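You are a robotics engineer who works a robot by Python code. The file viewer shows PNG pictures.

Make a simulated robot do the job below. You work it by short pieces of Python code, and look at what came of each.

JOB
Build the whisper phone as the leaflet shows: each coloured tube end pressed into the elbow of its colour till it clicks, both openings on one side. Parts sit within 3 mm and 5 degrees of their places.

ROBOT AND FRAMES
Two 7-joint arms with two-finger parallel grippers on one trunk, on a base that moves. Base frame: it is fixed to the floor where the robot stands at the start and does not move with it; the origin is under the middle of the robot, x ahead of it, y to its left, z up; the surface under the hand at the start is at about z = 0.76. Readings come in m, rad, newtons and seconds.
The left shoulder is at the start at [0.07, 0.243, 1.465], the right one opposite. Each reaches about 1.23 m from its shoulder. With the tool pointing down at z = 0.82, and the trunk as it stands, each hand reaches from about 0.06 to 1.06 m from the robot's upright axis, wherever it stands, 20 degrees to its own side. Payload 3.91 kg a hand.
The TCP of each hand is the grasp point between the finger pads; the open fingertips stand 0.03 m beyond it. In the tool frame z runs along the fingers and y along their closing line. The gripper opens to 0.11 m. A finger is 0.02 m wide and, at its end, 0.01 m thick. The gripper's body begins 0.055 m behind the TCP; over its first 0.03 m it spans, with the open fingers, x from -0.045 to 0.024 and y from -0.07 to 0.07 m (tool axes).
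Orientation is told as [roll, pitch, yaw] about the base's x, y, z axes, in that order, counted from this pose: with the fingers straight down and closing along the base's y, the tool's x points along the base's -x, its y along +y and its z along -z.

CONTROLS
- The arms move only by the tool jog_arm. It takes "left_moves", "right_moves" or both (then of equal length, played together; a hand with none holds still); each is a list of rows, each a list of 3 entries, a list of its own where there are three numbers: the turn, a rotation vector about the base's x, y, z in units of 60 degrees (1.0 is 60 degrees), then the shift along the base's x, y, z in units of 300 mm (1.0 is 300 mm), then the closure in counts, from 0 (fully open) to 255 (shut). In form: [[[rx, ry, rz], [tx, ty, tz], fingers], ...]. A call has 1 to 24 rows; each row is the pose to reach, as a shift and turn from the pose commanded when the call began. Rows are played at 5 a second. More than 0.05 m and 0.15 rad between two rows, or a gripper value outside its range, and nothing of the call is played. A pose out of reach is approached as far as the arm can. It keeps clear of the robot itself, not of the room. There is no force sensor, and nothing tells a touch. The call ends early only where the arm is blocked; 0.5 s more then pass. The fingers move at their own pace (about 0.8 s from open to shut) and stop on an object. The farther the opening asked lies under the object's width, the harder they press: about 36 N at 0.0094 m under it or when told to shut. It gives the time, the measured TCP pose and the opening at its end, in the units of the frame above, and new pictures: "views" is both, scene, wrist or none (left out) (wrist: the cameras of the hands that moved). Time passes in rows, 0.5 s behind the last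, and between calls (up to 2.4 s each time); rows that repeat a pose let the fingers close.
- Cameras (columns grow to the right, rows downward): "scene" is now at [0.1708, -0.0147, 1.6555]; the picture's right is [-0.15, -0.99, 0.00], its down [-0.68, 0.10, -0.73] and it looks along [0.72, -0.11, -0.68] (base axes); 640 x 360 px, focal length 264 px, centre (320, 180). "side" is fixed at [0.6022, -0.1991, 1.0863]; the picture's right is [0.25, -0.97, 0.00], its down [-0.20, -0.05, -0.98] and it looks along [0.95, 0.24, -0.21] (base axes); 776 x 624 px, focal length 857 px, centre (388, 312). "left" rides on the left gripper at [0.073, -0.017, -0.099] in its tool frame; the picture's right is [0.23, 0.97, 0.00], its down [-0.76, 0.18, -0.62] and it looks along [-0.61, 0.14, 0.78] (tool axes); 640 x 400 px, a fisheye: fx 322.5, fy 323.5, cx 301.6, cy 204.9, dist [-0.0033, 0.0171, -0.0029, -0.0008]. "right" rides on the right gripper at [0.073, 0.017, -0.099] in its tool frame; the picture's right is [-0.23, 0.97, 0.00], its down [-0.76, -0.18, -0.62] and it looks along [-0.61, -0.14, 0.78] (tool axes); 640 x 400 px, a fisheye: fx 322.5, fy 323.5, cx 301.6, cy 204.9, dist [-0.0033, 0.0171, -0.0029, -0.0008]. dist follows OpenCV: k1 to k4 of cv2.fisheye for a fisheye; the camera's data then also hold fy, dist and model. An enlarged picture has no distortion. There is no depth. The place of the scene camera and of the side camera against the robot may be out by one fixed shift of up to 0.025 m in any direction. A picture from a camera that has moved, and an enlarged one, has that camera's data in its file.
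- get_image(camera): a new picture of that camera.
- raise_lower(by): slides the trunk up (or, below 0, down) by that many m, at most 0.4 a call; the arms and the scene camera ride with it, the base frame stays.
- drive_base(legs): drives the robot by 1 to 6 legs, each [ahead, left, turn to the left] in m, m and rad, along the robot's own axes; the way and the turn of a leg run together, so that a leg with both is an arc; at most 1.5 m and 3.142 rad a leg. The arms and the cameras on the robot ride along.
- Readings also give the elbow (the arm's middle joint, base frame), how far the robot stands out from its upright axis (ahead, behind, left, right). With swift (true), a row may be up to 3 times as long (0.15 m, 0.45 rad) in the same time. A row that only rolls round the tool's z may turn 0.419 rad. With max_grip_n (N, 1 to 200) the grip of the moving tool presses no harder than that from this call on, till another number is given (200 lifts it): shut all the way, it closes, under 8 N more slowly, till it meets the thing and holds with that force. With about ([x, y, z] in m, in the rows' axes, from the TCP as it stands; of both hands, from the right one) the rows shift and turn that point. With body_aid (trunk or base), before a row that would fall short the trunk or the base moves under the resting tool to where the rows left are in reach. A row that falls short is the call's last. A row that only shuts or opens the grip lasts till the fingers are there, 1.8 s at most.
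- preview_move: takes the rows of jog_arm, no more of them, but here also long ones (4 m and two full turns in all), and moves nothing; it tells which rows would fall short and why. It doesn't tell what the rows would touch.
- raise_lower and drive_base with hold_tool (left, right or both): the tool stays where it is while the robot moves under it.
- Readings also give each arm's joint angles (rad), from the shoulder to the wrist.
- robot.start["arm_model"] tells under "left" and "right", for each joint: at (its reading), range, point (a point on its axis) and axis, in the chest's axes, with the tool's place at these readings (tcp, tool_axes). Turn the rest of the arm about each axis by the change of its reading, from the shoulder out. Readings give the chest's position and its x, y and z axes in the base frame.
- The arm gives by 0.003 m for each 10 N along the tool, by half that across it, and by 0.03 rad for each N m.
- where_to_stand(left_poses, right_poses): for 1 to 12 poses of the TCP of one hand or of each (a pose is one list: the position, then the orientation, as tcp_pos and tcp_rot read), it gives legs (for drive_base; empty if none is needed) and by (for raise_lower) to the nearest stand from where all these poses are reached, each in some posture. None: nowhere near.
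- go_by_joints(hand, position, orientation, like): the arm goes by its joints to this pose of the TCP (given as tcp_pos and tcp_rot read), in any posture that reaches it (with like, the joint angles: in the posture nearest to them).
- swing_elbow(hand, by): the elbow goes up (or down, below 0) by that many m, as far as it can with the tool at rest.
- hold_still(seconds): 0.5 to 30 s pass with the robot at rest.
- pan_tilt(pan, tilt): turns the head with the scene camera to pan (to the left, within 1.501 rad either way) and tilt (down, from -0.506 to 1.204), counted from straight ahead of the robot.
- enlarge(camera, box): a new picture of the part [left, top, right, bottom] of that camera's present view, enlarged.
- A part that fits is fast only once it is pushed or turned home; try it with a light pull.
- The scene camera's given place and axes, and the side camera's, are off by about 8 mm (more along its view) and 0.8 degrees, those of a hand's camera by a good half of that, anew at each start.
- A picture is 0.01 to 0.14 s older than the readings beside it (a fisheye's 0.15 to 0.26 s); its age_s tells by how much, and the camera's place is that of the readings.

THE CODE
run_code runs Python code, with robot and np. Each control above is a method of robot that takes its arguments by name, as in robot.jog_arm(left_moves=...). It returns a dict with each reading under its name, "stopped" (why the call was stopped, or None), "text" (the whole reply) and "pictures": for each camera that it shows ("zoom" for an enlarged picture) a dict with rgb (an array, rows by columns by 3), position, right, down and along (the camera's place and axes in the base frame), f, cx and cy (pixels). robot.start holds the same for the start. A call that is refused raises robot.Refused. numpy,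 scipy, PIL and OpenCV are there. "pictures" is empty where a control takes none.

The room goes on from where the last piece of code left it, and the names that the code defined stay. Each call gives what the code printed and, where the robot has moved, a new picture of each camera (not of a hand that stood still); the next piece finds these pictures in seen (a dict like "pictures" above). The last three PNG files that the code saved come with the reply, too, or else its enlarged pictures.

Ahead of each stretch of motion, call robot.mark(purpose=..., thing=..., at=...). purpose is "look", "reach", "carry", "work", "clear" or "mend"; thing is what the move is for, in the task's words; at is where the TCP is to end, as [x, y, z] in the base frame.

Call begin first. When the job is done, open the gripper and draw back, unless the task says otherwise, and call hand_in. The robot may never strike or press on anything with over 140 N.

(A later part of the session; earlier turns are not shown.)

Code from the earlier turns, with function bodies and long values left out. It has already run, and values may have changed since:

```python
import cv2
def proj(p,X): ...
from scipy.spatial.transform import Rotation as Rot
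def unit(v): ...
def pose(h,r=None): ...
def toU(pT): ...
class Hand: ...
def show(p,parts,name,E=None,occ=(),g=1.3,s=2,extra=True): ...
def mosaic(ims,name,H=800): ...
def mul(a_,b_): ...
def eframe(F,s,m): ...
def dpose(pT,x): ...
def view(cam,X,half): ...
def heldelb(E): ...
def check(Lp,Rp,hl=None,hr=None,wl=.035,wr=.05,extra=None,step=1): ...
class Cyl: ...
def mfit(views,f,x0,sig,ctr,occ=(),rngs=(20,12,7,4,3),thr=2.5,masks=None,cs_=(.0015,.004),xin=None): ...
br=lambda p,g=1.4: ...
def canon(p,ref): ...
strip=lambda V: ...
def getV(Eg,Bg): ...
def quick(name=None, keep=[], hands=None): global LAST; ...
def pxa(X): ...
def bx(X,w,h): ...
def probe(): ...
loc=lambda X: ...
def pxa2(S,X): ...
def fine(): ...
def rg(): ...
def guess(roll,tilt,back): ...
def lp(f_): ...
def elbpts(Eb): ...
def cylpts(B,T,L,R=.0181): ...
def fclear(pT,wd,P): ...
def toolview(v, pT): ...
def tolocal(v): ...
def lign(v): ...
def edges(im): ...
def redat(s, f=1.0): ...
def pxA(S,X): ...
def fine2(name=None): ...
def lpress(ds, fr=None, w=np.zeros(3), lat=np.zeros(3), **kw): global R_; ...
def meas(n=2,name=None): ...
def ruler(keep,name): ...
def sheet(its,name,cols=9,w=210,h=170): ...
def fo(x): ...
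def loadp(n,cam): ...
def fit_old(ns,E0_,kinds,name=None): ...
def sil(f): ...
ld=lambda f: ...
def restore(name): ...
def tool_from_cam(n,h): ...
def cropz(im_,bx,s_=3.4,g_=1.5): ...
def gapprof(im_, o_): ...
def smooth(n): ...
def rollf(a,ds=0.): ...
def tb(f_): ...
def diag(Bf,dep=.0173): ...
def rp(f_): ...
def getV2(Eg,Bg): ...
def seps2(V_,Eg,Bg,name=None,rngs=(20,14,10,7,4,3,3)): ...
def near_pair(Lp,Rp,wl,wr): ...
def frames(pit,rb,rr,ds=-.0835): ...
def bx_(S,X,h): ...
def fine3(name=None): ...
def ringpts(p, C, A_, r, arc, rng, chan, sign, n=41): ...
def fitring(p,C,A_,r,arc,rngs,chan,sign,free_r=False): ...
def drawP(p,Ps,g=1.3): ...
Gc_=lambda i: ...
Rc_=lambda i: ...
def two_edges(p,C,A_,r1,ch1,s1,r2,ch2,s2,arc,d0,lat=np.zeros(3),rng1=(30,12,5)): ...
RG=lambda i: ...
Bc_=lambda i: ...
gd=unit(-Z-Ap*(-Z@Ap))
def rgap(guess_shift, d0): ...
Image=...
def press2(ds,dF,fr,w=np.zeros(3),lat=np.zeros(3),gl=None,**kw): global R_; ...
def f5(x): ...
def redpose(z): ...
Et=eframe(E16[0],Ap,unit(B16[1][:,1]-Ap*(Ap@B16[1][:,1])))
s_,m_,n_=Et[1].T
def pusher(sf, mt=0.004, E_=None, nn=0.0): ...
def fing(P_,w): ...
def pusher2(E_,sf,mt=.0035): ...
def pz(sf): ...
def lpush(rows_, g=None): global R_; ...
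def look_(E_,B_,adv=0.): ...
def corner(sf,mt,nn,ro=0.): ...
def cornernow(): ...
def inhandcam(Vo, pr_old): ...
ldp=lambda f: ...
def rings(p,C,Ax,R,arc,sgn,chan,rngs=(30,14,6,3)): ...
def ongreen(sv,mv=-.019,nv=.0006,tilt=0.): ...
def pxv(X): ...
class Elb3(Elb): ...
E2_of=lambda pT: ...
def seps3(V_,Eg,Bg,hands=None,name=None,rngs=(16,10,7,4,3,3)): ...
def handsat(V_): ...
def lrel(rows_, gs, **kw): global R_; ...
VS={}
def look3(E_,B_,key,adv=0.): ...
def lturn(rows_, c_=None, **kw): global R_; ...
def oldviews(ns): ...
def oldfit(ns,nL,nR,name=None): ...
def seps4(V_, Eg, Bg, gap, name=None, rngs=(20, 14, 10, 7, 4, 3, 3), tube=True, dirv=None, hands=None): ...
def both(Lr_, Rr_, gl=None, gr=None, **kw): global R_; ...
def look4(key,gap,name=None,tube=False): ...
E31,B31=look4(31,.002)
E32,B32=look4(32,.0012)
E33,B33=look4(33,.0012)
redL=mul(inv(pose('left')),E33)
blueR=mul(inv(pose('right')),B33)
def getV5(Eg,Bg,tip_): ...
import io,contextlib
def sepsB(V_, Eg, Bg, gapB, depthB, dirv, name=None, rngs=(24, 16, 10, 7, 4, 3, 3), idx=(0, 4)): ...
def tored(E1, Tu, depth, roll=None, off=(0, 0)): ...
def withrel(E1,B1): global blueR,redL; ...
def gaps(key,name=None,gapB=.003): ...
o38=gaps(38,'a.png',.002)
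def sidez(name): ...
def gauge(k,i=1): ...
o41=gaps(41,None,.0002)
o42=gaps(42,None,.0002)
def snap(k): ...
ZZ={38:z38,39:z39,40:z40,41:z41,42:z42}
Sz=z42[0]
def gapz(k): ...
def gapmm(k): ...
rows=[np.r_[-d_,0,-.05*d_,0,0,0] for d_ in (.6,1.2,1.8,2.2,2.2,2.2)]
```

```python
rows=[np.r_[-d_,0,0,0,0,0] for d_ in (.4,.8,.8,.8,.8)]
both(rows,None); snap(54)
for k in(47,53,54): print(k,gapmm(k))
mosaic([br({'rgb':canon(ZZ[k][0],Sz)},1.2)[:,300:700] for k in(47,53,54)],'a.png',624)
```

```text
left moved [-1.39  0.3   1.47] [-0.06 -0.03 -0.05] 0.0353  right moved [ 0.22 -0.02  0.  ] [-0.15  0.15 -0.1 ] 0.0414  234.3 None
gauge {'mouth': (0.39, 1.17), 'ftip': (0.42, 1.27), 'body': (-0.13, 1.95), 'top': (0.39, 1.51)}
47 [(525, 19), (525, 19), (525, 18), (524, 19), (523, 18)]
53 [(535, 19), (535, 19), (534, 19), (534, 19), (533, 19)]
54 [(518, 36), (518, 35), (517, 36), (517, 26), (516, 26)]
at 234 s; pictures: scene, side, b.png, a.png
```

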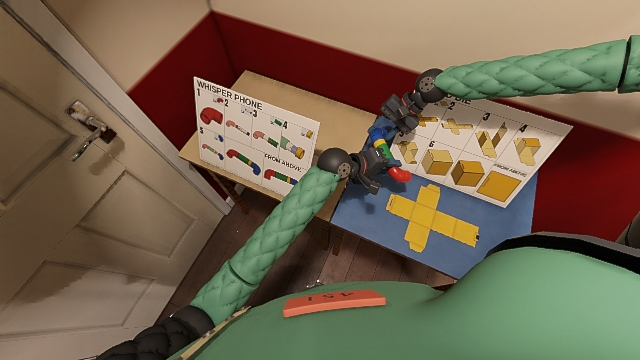

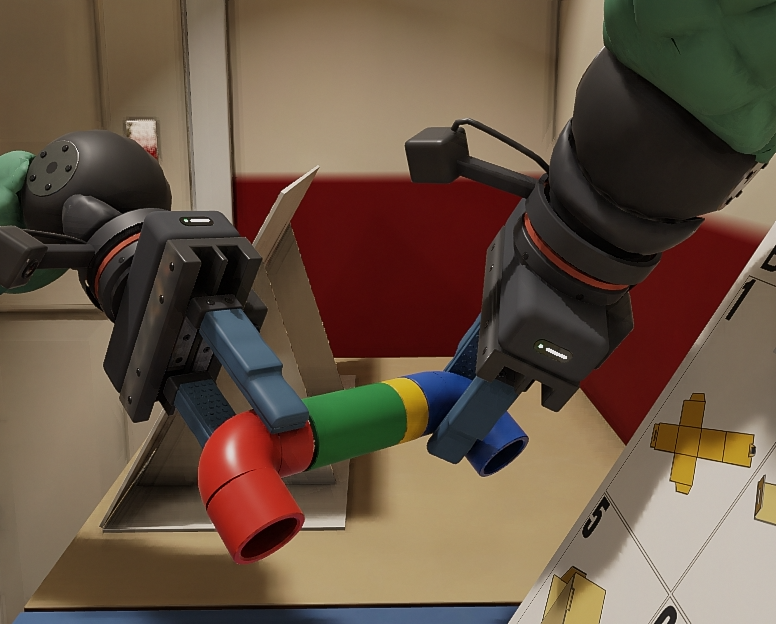

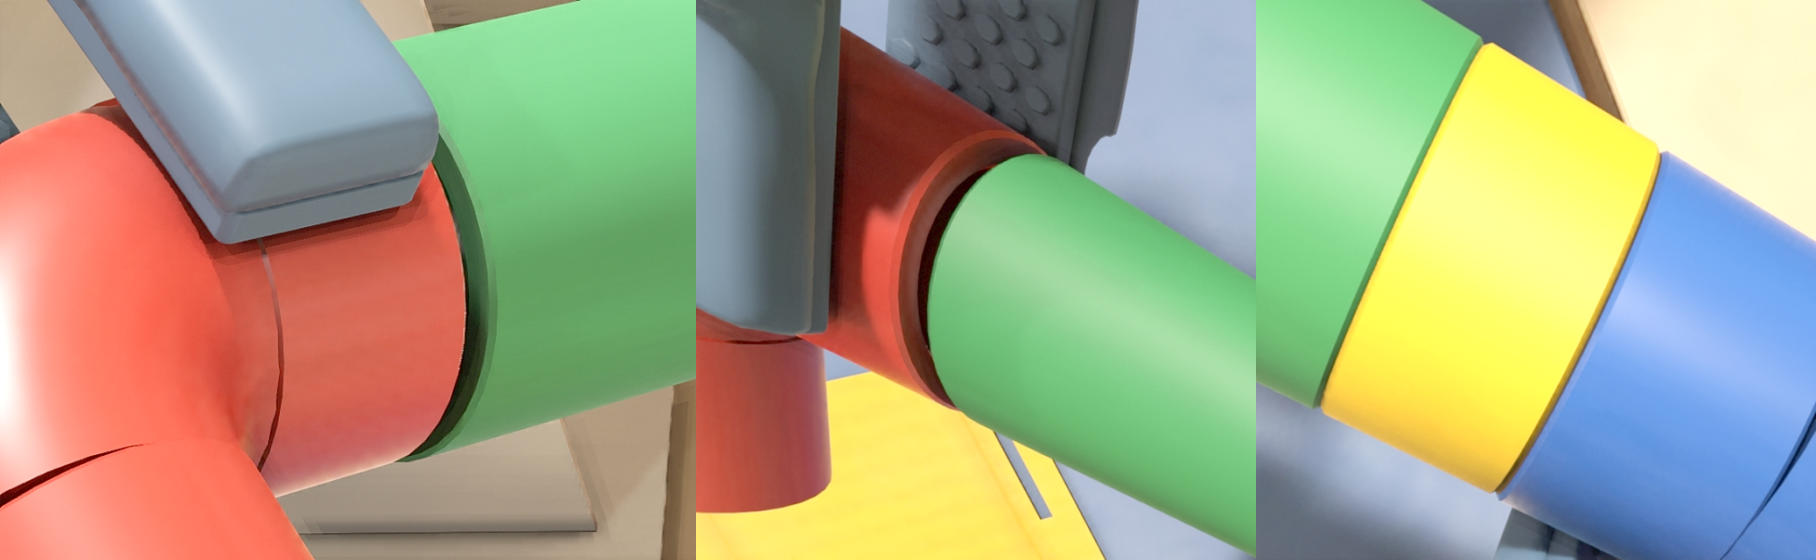

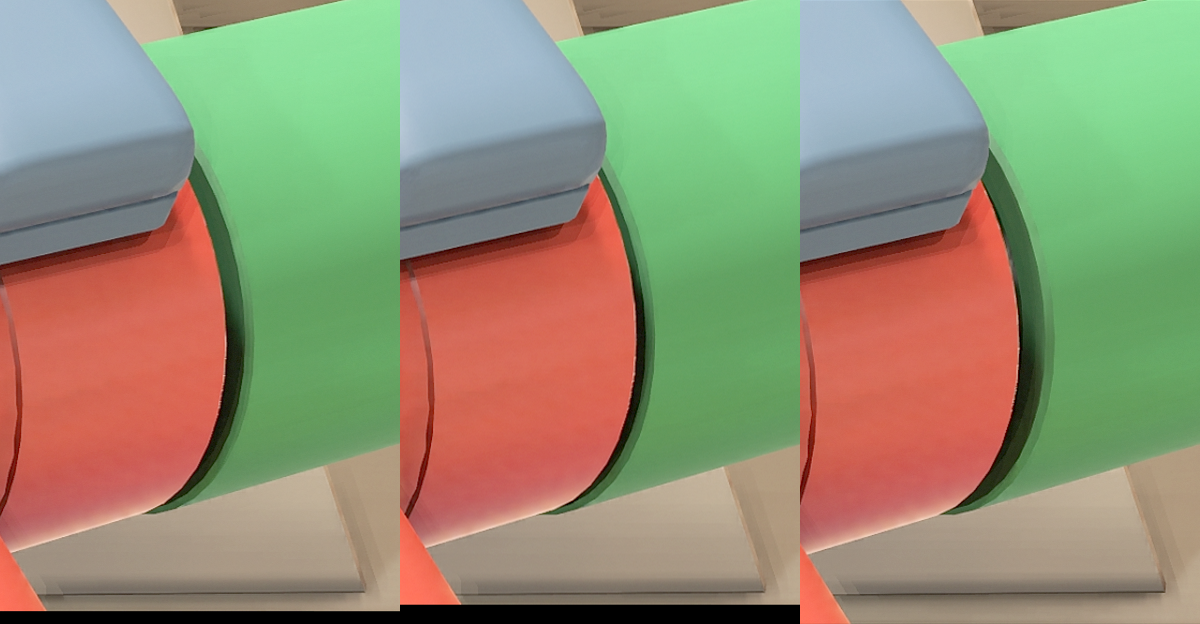

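```python
import linecache
fn=both.__code__.co_filename; print(fn, gaps.__code__.co_filename)
import re
ks=[k for k in linecache.cache if k[:4]==fn[:4]]
print(len(ks),ks[:3],ks[-3:])
```

```text
code242 code253
277 ['code0', 'code1', 'code2'] ['code274', 'code275', 'code276']
at 234 s; pictures: none, as the robot has not moved
```

```python
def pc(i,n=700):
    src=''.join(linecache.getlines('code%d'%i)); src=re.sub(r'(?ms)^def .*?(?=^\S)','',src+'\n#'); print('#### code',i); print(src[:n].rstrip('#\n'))
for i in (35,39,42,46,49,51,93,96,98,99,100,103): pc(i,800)
```

```text
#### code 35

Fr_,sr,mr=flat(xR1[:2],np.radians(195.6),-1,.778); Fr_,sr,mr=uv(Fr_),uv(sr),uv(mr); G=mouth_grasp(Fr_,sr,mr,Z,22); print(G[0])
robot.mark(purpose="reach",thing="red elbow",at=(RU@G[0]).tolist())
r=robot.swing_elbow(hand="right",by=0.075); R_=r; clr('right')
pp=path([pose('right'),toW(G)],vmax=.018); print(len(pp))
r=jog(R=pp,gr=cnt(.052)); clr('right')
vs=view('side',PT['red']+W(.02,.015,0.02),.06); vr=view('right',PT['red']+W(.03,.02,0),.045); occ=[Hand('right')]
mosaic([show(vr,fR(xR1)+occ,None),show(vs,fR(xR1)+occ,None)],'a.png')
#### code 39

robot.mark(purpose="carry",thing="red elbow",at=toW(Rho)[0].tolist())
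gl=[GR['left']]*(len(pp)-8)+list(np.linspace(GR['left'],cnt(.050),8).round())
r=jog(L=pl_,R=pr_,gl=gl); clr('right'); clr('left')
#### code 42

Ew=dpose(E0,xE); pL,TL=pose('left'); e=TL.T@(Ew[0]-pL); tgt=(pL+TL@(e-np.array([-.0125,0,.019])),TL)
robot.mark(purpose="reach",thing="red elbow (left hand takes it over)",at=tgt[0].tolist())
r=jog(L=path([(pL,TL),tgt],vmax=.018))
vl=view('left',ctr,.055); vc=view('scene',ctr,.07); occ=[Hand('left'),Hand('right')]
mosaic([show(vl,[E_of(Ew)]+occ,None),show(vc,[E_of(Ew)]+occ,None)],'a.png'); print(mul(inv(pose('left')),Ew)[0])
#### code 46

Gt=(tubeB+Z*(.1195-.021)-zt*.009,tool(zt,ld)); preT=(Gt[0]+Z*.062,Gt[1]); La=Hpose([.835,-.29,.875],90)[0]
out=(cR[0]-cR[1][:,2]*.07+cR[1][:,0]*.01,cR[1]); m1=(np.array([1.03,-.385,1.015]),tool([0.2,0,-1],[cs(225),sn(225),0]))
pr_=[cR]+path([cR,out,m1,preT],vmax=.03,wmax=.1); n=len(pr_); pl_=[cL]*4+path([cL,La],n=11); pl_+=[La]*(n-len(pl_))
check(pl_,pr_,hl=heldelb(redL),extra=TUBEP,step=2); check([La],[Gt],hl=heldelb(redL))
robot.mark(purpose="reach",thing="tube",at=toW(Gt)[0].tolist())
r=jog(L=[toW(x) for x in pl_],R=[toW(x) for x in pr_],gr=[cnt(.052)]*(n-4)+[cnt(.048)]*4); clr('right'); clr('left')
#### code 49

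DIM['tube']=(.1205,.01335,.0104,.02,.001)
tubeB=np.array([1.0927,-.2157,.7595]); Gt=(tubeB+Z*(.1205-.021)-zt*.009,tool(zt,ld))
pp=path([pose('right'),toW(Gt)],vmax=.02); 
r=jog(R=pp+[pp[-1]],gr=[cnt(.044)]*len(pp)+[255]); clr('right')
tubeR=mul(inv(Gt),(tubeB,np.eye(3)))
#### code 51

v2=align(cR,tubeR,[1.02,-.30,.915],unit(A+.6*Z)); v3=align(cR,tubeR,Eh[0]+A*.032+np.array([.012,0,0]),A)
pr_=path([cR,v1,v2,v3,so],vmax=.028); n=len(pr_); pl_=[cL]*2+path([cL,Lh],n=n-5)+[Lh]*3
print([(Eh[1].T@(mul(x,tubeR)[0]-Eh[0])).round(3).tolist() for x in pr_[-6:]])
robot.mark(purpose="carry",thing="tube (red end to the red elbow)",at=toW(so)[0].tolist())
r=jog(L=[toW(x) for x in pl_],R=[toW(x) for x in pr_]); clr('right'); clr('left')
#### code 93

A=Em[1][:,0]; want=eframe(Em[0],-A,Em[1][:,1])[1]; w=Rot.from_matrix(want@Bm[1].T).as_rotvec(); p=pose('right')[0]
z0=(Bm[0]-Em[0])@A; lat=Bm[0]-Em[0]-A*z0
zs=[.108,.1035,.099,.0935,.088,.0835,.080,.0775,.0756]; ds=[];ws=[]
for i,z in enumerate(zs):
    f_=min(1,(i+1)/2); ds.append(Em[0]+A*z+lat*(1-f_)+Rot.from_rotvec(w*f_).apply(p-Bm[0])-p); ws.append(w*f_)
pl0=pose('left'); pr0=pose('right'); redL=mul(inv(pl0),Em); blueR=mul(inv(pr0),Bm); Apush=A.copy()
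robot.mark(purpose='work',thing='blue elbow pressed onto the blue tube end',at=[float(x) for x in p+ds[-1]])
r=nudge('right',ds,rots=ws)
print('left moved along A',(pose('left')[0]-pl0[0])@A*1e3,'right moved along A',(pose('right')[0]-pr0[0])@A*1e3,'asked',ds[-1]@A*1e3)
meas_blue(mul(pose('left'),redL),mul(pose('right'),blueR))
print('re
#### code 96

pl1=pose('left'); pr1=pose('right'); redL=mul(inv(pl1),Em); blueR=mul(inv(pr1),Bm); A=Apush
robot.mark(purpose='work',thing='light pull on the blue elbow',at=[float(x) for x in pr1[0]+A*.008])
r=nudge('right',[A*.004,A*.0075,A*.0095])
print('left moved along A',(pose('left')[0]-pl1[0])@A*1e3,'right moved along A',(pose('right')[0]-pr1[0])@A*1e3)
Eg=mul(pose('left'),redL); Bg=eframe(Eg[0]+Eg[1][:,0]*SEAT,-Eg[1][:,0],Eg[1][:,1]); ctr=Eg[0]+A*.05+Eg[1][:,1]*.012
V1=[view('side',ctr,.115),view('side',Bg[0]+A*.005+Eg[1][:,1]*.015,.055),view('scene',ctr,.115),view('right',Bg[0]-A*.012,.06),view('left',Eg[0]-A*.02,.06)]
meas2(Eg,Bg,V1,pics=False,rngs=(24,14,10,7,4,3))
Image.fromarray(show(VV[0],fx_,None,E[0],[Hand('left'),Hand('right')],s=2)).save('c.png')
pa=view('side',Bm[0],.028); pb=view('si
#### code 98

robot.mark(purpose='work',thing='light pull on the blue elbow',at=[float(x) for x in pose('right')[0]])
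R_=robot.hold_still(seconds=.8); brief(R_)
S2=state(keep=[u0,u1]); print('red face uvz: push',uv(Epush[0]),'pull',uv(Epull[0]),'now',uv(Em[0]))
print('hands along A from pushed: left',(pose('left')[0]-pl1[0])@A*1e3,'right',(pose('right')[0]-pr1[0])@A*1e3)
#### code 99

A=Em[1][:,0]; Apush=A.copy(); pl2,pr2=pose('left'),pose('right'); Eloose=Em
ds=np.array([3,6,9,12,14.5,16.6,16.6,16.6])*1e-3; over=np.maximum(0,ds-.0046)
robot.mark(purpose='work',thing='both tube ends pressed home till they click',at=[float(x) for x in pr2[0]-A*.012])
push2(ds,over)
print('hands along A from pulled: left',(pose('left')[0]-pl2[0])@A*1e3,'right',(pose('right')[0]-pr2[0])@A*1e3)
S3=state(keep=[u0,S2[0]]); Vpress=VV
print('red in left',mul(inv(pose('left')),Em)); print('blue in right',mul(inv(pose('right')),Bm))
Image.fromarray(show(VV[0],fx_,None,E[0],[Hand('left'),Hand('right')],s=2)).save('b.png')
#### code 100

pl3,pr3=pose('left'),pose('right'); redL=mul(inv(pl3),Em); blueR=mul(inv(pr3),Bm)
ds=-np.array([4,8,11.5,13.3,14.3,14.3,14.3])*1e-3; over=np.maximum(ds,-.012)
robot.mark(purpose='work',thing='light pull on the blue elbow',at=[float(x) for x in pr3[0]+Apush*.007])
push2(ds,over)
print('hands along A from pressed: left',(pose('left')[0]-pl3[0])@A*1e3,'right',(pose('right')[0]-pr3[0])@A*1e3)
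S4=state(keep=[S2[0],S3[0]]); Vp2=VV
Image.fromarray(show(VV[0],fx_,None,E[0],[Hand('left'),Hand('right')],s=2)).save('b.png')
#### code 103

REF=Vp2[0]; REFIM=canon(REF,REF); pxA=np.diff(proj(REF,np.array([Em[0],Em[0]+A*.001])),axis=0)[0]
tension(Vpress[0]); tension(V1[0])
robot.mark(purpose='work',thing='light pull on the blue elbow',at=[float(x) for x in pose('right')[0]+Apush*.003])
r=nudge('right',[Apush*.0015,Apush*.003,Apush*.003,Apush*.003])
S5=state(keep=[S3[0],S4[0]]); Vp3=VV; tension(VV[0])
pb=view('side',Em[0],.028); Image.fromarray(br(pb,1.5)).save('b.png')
at 234 s; pictures: none, as the robot has not moved
```

```python
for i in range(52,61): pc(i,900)
import os
fs=sorted(os.listdir('.')); print(len(fs),fs[:12],fs[-12:])
```

```text
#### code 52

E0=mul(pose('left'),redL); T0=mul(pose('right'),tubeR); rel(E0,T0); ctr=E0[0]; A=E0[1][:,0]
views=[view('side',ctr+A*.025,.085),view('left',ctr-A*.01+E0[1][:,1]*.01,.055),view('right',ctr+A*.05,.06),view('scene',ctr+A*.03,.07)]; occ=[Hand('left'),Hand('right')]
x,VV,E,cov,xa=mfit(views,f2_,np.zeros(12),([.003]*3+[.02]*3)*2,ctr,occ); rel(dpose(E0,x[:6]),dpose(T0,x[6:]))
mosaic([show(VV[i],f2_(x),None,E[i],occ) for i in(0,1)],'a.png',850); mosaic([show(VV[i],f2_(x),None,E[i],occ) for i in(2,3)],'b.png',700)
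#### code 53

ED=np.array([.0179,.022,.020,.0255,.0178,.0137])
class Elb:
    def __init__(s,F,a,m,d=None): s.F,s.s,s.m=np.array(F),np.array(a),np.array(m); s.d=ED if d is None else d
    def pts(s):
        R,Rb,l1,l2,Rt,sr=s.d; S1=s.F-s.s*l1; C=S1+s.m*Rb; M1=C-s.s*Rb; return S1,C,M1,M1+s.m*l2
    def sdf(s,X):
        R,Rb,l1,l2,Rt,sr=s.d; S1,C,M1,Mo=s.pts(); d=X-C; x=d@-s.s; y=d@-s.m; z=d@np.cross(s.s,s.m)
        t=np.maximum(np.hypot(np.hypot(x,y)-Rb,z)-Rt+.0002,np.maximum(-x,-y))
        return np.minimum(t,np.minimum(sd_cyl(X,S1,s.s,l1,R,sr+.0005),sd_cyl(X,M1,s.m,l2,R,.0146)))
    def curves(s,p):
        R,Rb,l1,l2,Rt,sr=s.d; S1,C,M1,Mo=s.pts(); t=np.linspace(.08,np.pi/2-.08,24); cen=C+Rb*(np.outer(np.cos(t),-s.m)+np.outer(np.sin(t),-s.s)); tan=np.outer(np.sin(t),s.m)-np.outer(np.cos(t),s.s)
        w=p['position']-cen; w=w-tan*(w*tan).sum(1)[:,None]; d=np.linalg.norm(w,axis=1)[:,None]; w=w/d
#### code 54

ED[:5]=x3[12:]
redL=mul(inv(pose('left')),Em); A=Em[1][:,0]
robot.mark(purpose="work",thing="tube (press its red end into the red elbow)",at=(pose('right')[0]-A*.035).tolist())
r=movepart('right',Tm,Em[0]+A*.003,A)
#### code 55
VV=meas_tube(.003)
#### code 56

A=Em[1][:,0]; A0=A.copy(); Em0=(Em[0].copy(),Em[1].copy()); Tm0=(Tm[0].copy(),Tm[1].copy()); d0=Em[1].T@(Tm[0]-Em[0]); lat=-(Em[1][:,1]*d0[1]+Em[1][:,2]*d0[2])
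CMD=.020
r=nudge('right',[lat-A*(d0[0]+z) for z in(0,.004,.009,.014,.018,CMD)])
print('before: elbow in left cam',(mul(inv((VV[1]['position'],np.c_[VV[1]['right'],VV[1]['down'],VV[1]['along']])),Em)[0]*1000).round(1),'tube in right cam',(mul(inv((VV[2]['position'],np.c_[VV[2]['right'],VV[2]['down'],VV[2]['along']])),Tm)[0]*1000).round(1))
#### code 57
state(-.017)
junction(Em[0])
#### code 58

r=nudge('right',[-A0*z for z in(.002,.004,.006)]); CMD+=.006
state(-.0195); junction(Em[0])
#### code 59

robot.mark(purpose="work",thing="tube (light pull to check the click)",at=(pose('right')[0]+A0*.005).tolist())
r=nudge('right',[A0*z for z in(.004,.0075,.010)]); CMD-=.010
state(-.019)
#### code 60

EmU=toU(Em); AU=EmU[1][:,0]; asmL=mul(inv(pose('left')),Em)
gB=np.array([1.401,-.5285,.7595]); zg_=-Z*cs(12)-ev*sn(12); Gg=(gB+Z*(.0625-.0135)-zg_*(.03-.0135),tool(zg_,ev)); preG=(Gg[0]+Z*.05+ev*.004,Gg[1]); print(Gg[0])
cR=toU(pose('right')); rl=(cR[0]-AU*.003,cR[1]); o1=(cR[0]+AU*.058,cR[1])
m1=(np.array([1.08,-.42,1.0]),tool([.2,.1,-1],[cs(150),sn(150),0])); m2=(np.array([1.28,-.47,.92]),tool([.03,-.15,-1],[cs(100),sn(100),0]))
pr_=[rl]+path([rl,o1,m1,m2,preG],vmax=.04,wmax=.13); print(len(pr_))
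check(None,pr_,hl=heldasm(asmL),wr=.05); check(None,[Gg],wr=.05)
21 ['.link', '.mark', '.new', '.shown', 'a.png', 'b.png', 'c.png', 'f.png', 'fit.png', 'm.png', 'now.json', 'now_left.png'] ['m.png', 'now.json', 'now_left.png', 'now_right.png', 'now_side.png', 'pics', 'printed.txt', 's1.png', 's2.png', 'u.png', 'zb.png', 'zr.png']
at 234 s; pictures: none, as the robot has not moved
```

```python
def crop(v,X,h=110,z=3):
    q=proj(v,np.array([X]))[0]; sc=v['f']/np.linalg.norm(X-v['position'])*1e-3
    M=np.array([[1,0,0],[0,1,0]],float)*(14/sc); M[:,2]=np.array([150,250])-M[:,:2]@q
    return cv2.warpAffine(br(v,1.3),M,(330,500),flags=cv2.INTER_CUBIC)
tiles=[]
for k,E_ in((31,E31),(32,E32),(33,E33),(38,o38[0]),(41,o41[0]),(44,o41[0]),(52,o41[0]),(54,o42[0])):
    X=E_[0]+unit(np.cross(s_,np.cross(VS[k][6]['position']-E_[0],s_)))*.018
    t=crop(VS[k][6],X); cv2.putText(t,str(k),(10,40),0,1.2,(255,255,255),2); tiles.append(t)
Image.fromarray(np.vstack([np.hstack(tiles[:4]),np.hstack(tiles[4:])])).save('a.png')
```

```text
at 234 s; pictures: a.png
```

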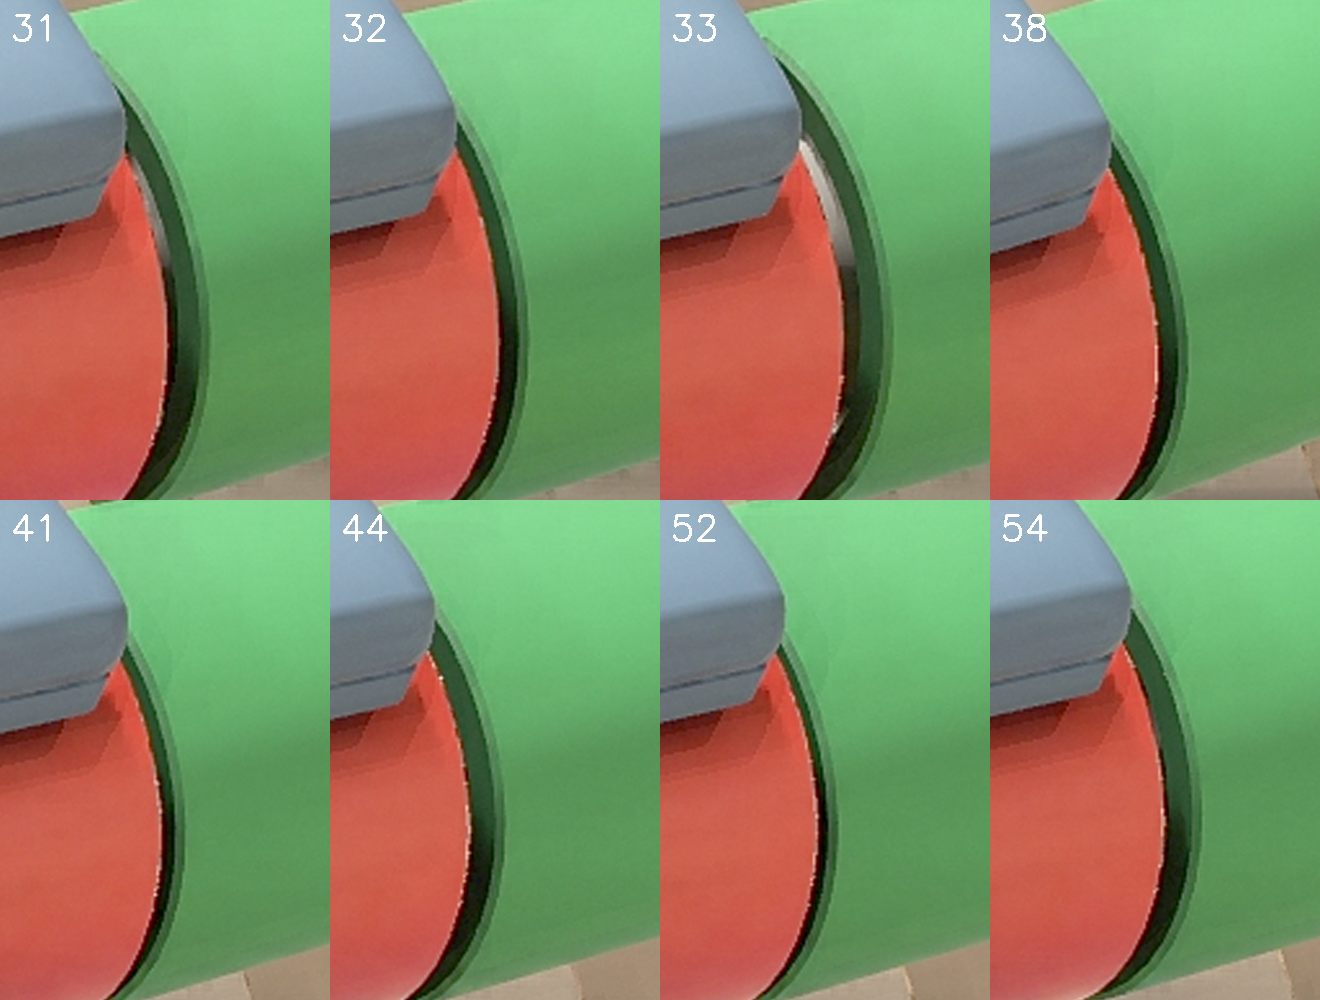

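```python
rows=[np.r_[d_,.002*d_,-.004*d_,0,c_,k_] for d_,c_,k_ in ((-3,0,0),(-9,0,0),(-15,0,0),(-20.5,0,0),(-22,0,0),(-20,0,0),(-16,0,0),(-11,0,0),(-5,0,0),(-1.5,.5,0),(0,1.5,0),(0,3.2,0),(0,4.6,0),(-1,5.2,.1),(-3.5,5.2,.3),(-6,5.2,.6),(-8,5.2,.8),(-10,5.2,1),(-12,5.2,1.1),(-13,5.2,1.1),(-13,5.2,1.1),(-13,5.2,1.1))]
robot.mark(purpose='mend',thing='blue elbow drawn off the tube again',at=(pose('left')[0]-s_*.013).tolist())
both(rows,None,max_grip_n=200); snap(55)
Eg=mul(pose('left'),redL); Bg=mul(pose('right'),blueR)
o55=seps4(VS[55],Eg,Bg,.004,'a.png',tube=False)
```

```text
left moved [-13.61  -0.98   0.64] [0.24 4.89 0.98] 0.0346  right moved [-0.17  0.04 -0.51] [ 0.08 -0.04  0.09] 0.0414  238.8 None
gauge {'mouth': (1.38, -0.59), 'ftip': (0.89, -0.4), 'body': (1.99, -0.94), 'top': (0.93, -0.27)}
depth mm 7.40  lateral (m,n) mm [-0.61  5.56]  turn deg (roll,about m,about n) [-0.3  -3.53 -0.66]
   green: in red [4.02 0.   1.02] dir [-0.2   3.18] dir in blue [ 0.45 -0.34] ring top to blue 10.02
   in Et: red [32.36 -0.25  0.94] [-0.52  3.84  0.68] blue [126.18   0.28   0.21] [-0.81  0.31  0.05]
at 239 s; pictures: scene, left, side, b.png, a.png
```

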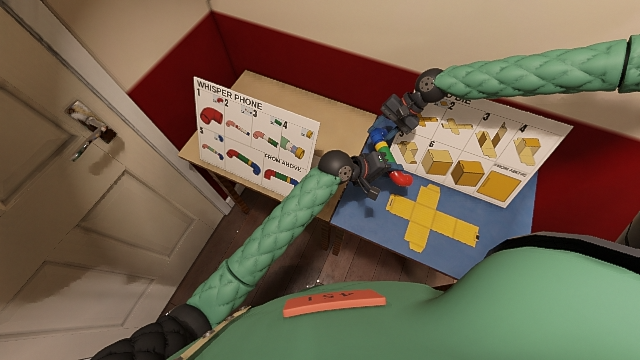

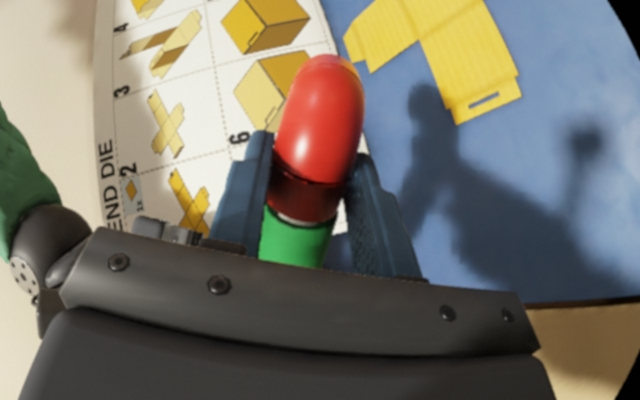

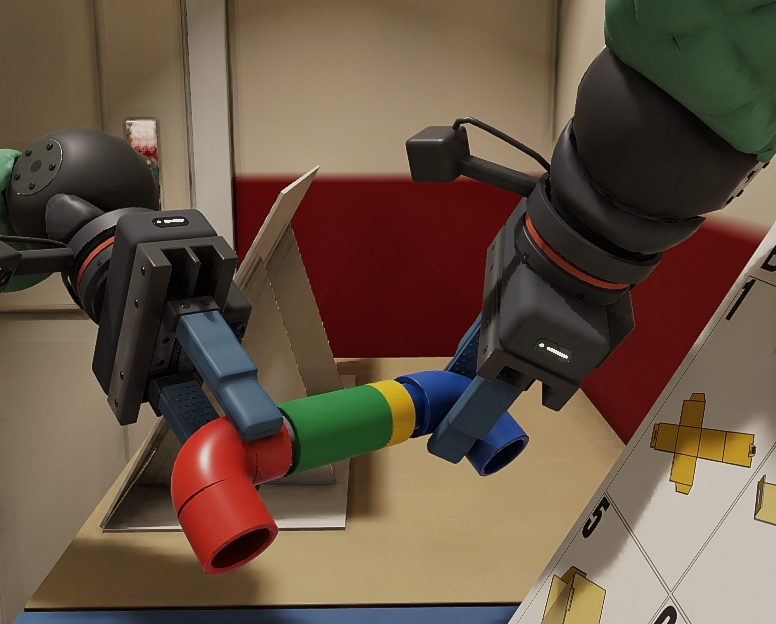

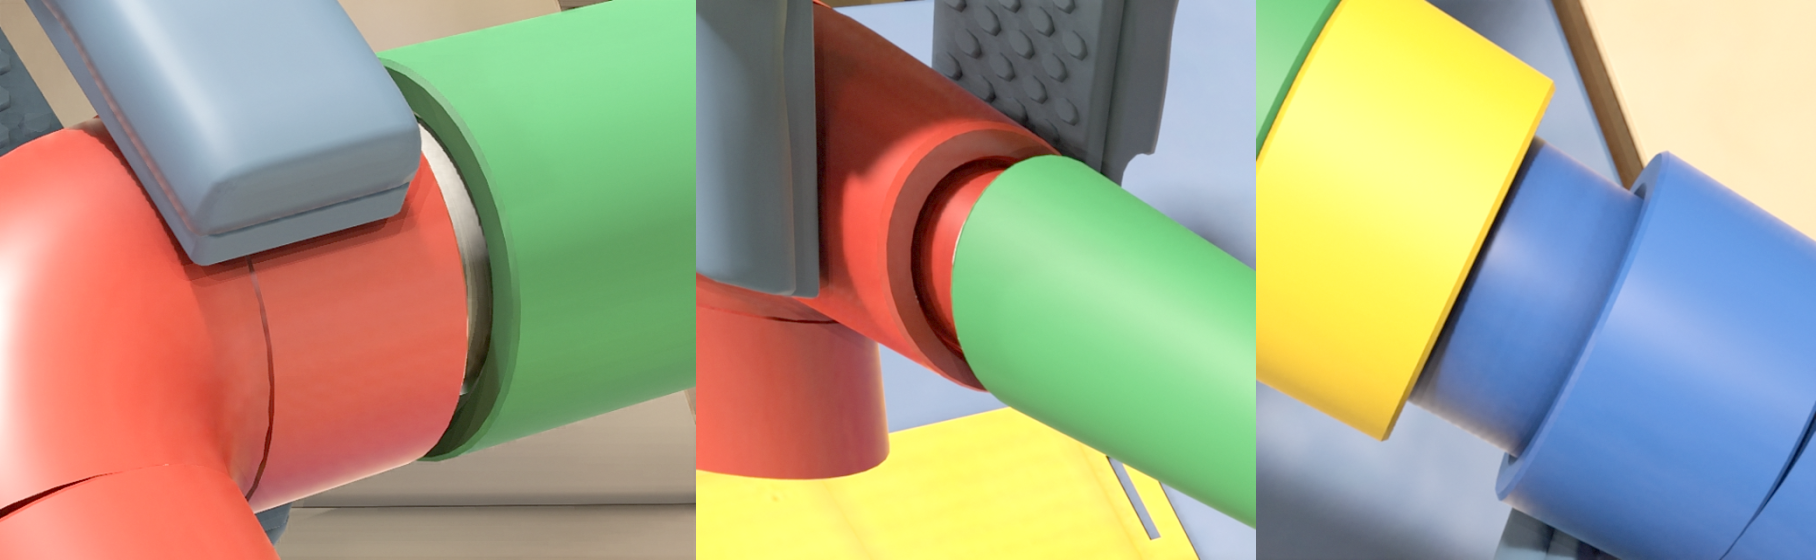

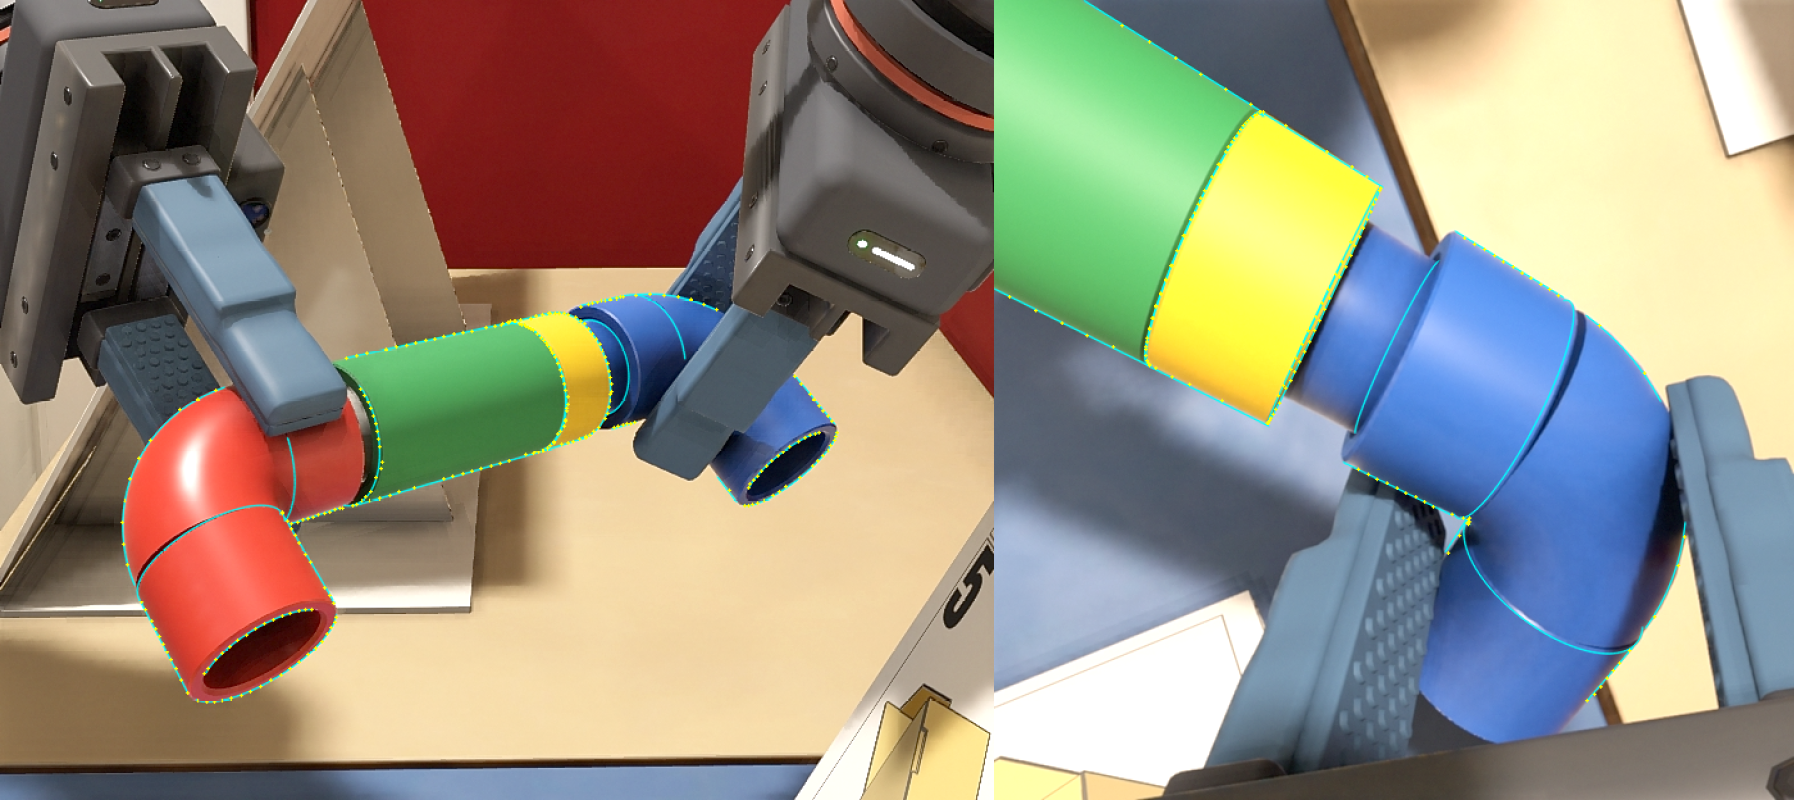

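```python
for i in range(0,246):
    src=''.join(linecache.getlines('code%d'%i))
    m_x=re.search(r'(?ms)^class Hand.*?(?=^\S)',src+'\n#')
    if m_x: last_=m_x.group(0)
print(last_)
pR=pose('right'); print('right tcp in Et',Et[1].T@(pR[0]-Et[0])*1e3); print((Et[1].T@pR[1]).round(3))
vf=view('side',pR[0]-pR[1][:,2]*.015,.06)
Image.fromarray(show(vf,[Hand('right')],None,s=2)).save('a.png')
```

```text
right tcp in Et [158.1596  10.7031 -20.5947]
[[-0.707  0.706  0.043]
 [-0.708 -0.706 -0.028]
 [ 0.011 -0.05   0.999]]
at 239 s; pictures: a.png
```

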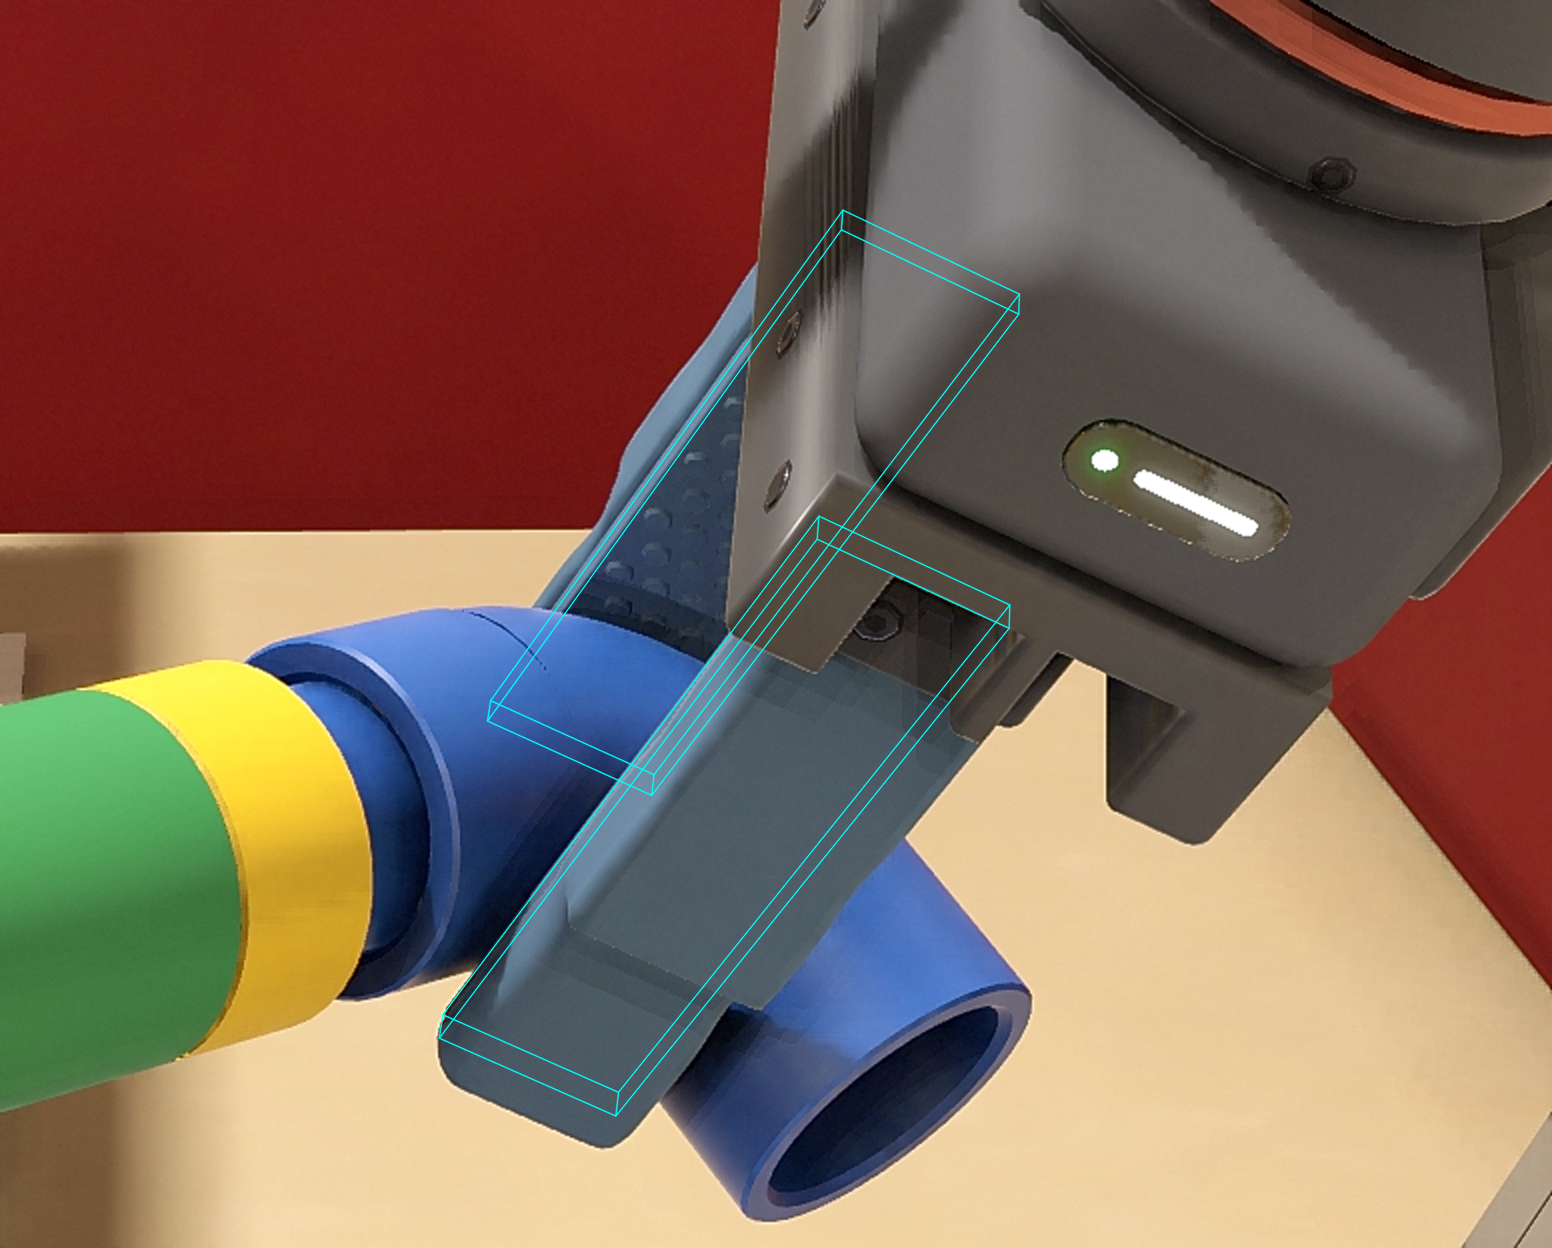

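```python
withrel(o55[0],o55[1])
def rowpose(h,x_):
    p_,T_=pose(h); E_=mul((p_,T_),redL if h=='left' else blueR); c_=E_[0]-E_[1][:,0]*.009; w_=Et[1]@np.radians(x_[3:6]); Rw=Rot.from_rotvec(w_).as_matrix()
    return c_+Et[1]@np.array(x_[:3])*1e-3+Rw@(p_-c_),Rw@T_
rows=[(-2,0,0,0,.5,0),(-6,0,0,0,.8,0),(-11,0,0,0,.8,0),(-15,.3,-.2,0,1,-.2),(-17.5,3,-2,0,1.5,-.6),(-18.5,9,-6,0,2.1,-1.2),(-18.5,17,-12,0,2.7,-1.8),(-17.5,24,-17,0,3.1,-2.2),(-16,28,-19.2,0,3.2,-2.3),(-15.5,29.2,-19.7,0,3.2,-2.3),(-15.5,29.2,-19.7,0,3.2,-2.3),(-15.5,29.2,-19.7,0,3.2,-2.3)]
check([toU(rowpose('left',x)) for x in rows],None,hl=heldelb(redL),wr=.0414,step=3)
```

```text
0 [ 0.935 -0.271  0.93 ] [ 1.006 -0.402  0.924] LR 73 Lroom 89 Rroom 30 sw 16 109 mg 0.49 0.66 q6L -0.95 
3 [ 0.926 -0.262  0.931] [ 1.006 -0.402  0.924] LR 81 Lroom 102 Rroom 30 sw 16 109 mg 0.49 0.66 q6L -0.95 
6 [ 0.909 -0.273  0.93 ] [ 1.006 -0.402  0.924] LR 75 Lroom 113 Rroom 30 sw 14 109 mg 0.46 0.66 q6L -0.93 
9 [ 0.9   -0.285  0.929] [ 1.006 -0.402  0.924] LR 68 Lroom 115 Rroom 30 sw 14 109 mg 0.44 0.66 q6L -0.92 
11 [ 0.9   -0.285  0.929] [ 1.006 -0.402  0.924] LR 68 Lroom 115 Rroom 30 sw 14 109 mg 0.44 0.66 q6L -0.92
at 239 s; pictures: none, as the robot has not moved
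```

```python
robot.mark(purpose='mend',thing='tube (out of blue, its end to the right finger)',at=rowpose('left',rows[-1])[0].tolist())
both(rows,None)
def sepsR(key,gap,depth,dirv,name=None,rngs=(24,16,10,7,4,3,3),idx=(1,2),Eg=None,V_=None):
    # tube and sleeves riding in red; gap: red rim to green, depth: tube in red
    Eg=Eg or mul(pose('left'),redL); Bg=mul(pose('right'),blueR); A_=unit(dirv); mm=unit(Eg[1][:,1]-A_*(A_@Eg[1][:,1])); T_=np.c_[A_,mm,np.cross(A_,mm)]; hands=[Hand('left'),Hand('right')]; c_=Eg[0]+A_*.05; sag=gd*.0006; tip=Eg[0]+A_*(.1205-depth)
    if V_ is None: VS[key]=V_=[view('side',c_+m_*.012,.12),view('side',tip-A_*.01,.05),view('right',tip-A_*.015,.05),view('right',Eg[0]+A_*.02,.06),view('scene',c_,.12),view('left',Eg[0]-A_*.02,.06),view('side',Eg[0]-s_*.015+m_*.01,.055),view('side',Bg[0]+s_*.02+m_*.02,.055)]
    def f_(x):
        G=dpose((Eg[0]+A_*gap+sag,T_),x[12:18]); Y=dpose((Eg[0]+A_*(gap+.0628)+sag,T_),x[18:24]); Tu=dpose((Eg[0]-A_*depth,T_),x[24:30])
        return [E2_of(dpose(Eg,x[:6])),Cyl(G[0],G[1][:,0],'green'),Cyl(Y[0],Y[1][:,0],'yellow'),E2_of(dpose(Bg,x[6:12])),Cyl(Tu[0],Tu[1][:,0],'tube')]
    with contextlib.redirect_stdout(io.StringIO()):
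        x,VV_,E_,cov,_=mfit(V_,f_,np.zeros(30),([.003]*3+[.04]*3)*2+([.003]*3+[.03]*3)*2+[.002]*3+[.03]*3,c_,hands,cs_=(.002,.003),rngs=rngs)
    E1=dpose(Eg,x[:6]); B1=dpose(Bg,x[6:12]); P=f_(x); Bf=eframe(B1[0],-B1[1][:,0],B1[1][:,1]); inE=lambda X:(Et[1].T@(X-Et[0])*1e3).round(2)
    print('red',inE(E1[0]),np.degrees(Et[1].T@Rot.from_matrix(E1[1]@Et[1].T).as_rotvec()).round(2),'blue',inE(B1[0]),np.degrees(Et[1].T@Rot.from_matrix(Bf[1]@Et[1].T).as_rotvec()).round(2))
    for nm,q in(('green',P[1]),('yellow',P[2]),('tube',P[4])): print(nm,inE(q.B),inE(q.B+q.a*q.L),'dir',np.degrees(Et[1].T@q.a)[1:].round(2),'base in red',(E1[1].T@(q.B-E1[0])*1e3).round(2),'end in red',(E1[1].T@(q.B+q.a*q.L-E1[0])*1e3).round(2),'dir in red',np.degrees(E1[1].T@q.a)[1:].round(2))
    if name: mosaic([show(VV_[i],P,None,E_[i],hands,s=1) for i in idx],name,800)
    return E1,B1,VV_,P
Eg=mul(pose('left'),redL); o56=sepsR(56,.004,.017,Eg[1][:,0]+gd*np.radians(3),'a.png')
```

```text
left moved [-14.14  30.48 -20.51] [-0.07  3.33 -1.85] 0.0346  right moved [ 0.02 -0.18  0.37] [0. 0. 0.] 0.0414  241.3 None
red [ 18.19  29.55 -20.21] [-0.48  7.94 -1.06] blue [126.74  -0.11   0.6 ] [-0.81  0.9   0.22]
green [ 22.19  30.09 -19.54] [ 84.76  30.26 -24.9 ] dir [ 0.15 -4.89] base in red [3.86 0.61 1.22] end in red [66.56  1.94  4.57] dir in red [1.22 3.05]
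yellow [ 84.58  30.27 -24.9 ] [101.68  30.06 -26.72] dir [-0.71 -6.06] base in red [66.38  1.95  4.54] end in red [83.57  2.06  5.1 ] dir in red [0.37 1.87]
tube [ -0.07  28.58 -19.54] [120.07  30.05 -28.72] dir [ 0.7  -4.37] base in red [-18.16  -1.3   -1.87] end in red [102.05   2.39   5.66] dir in red [1.76 3.58]
at 241 s; pictures: scene, left, side, a.png
```

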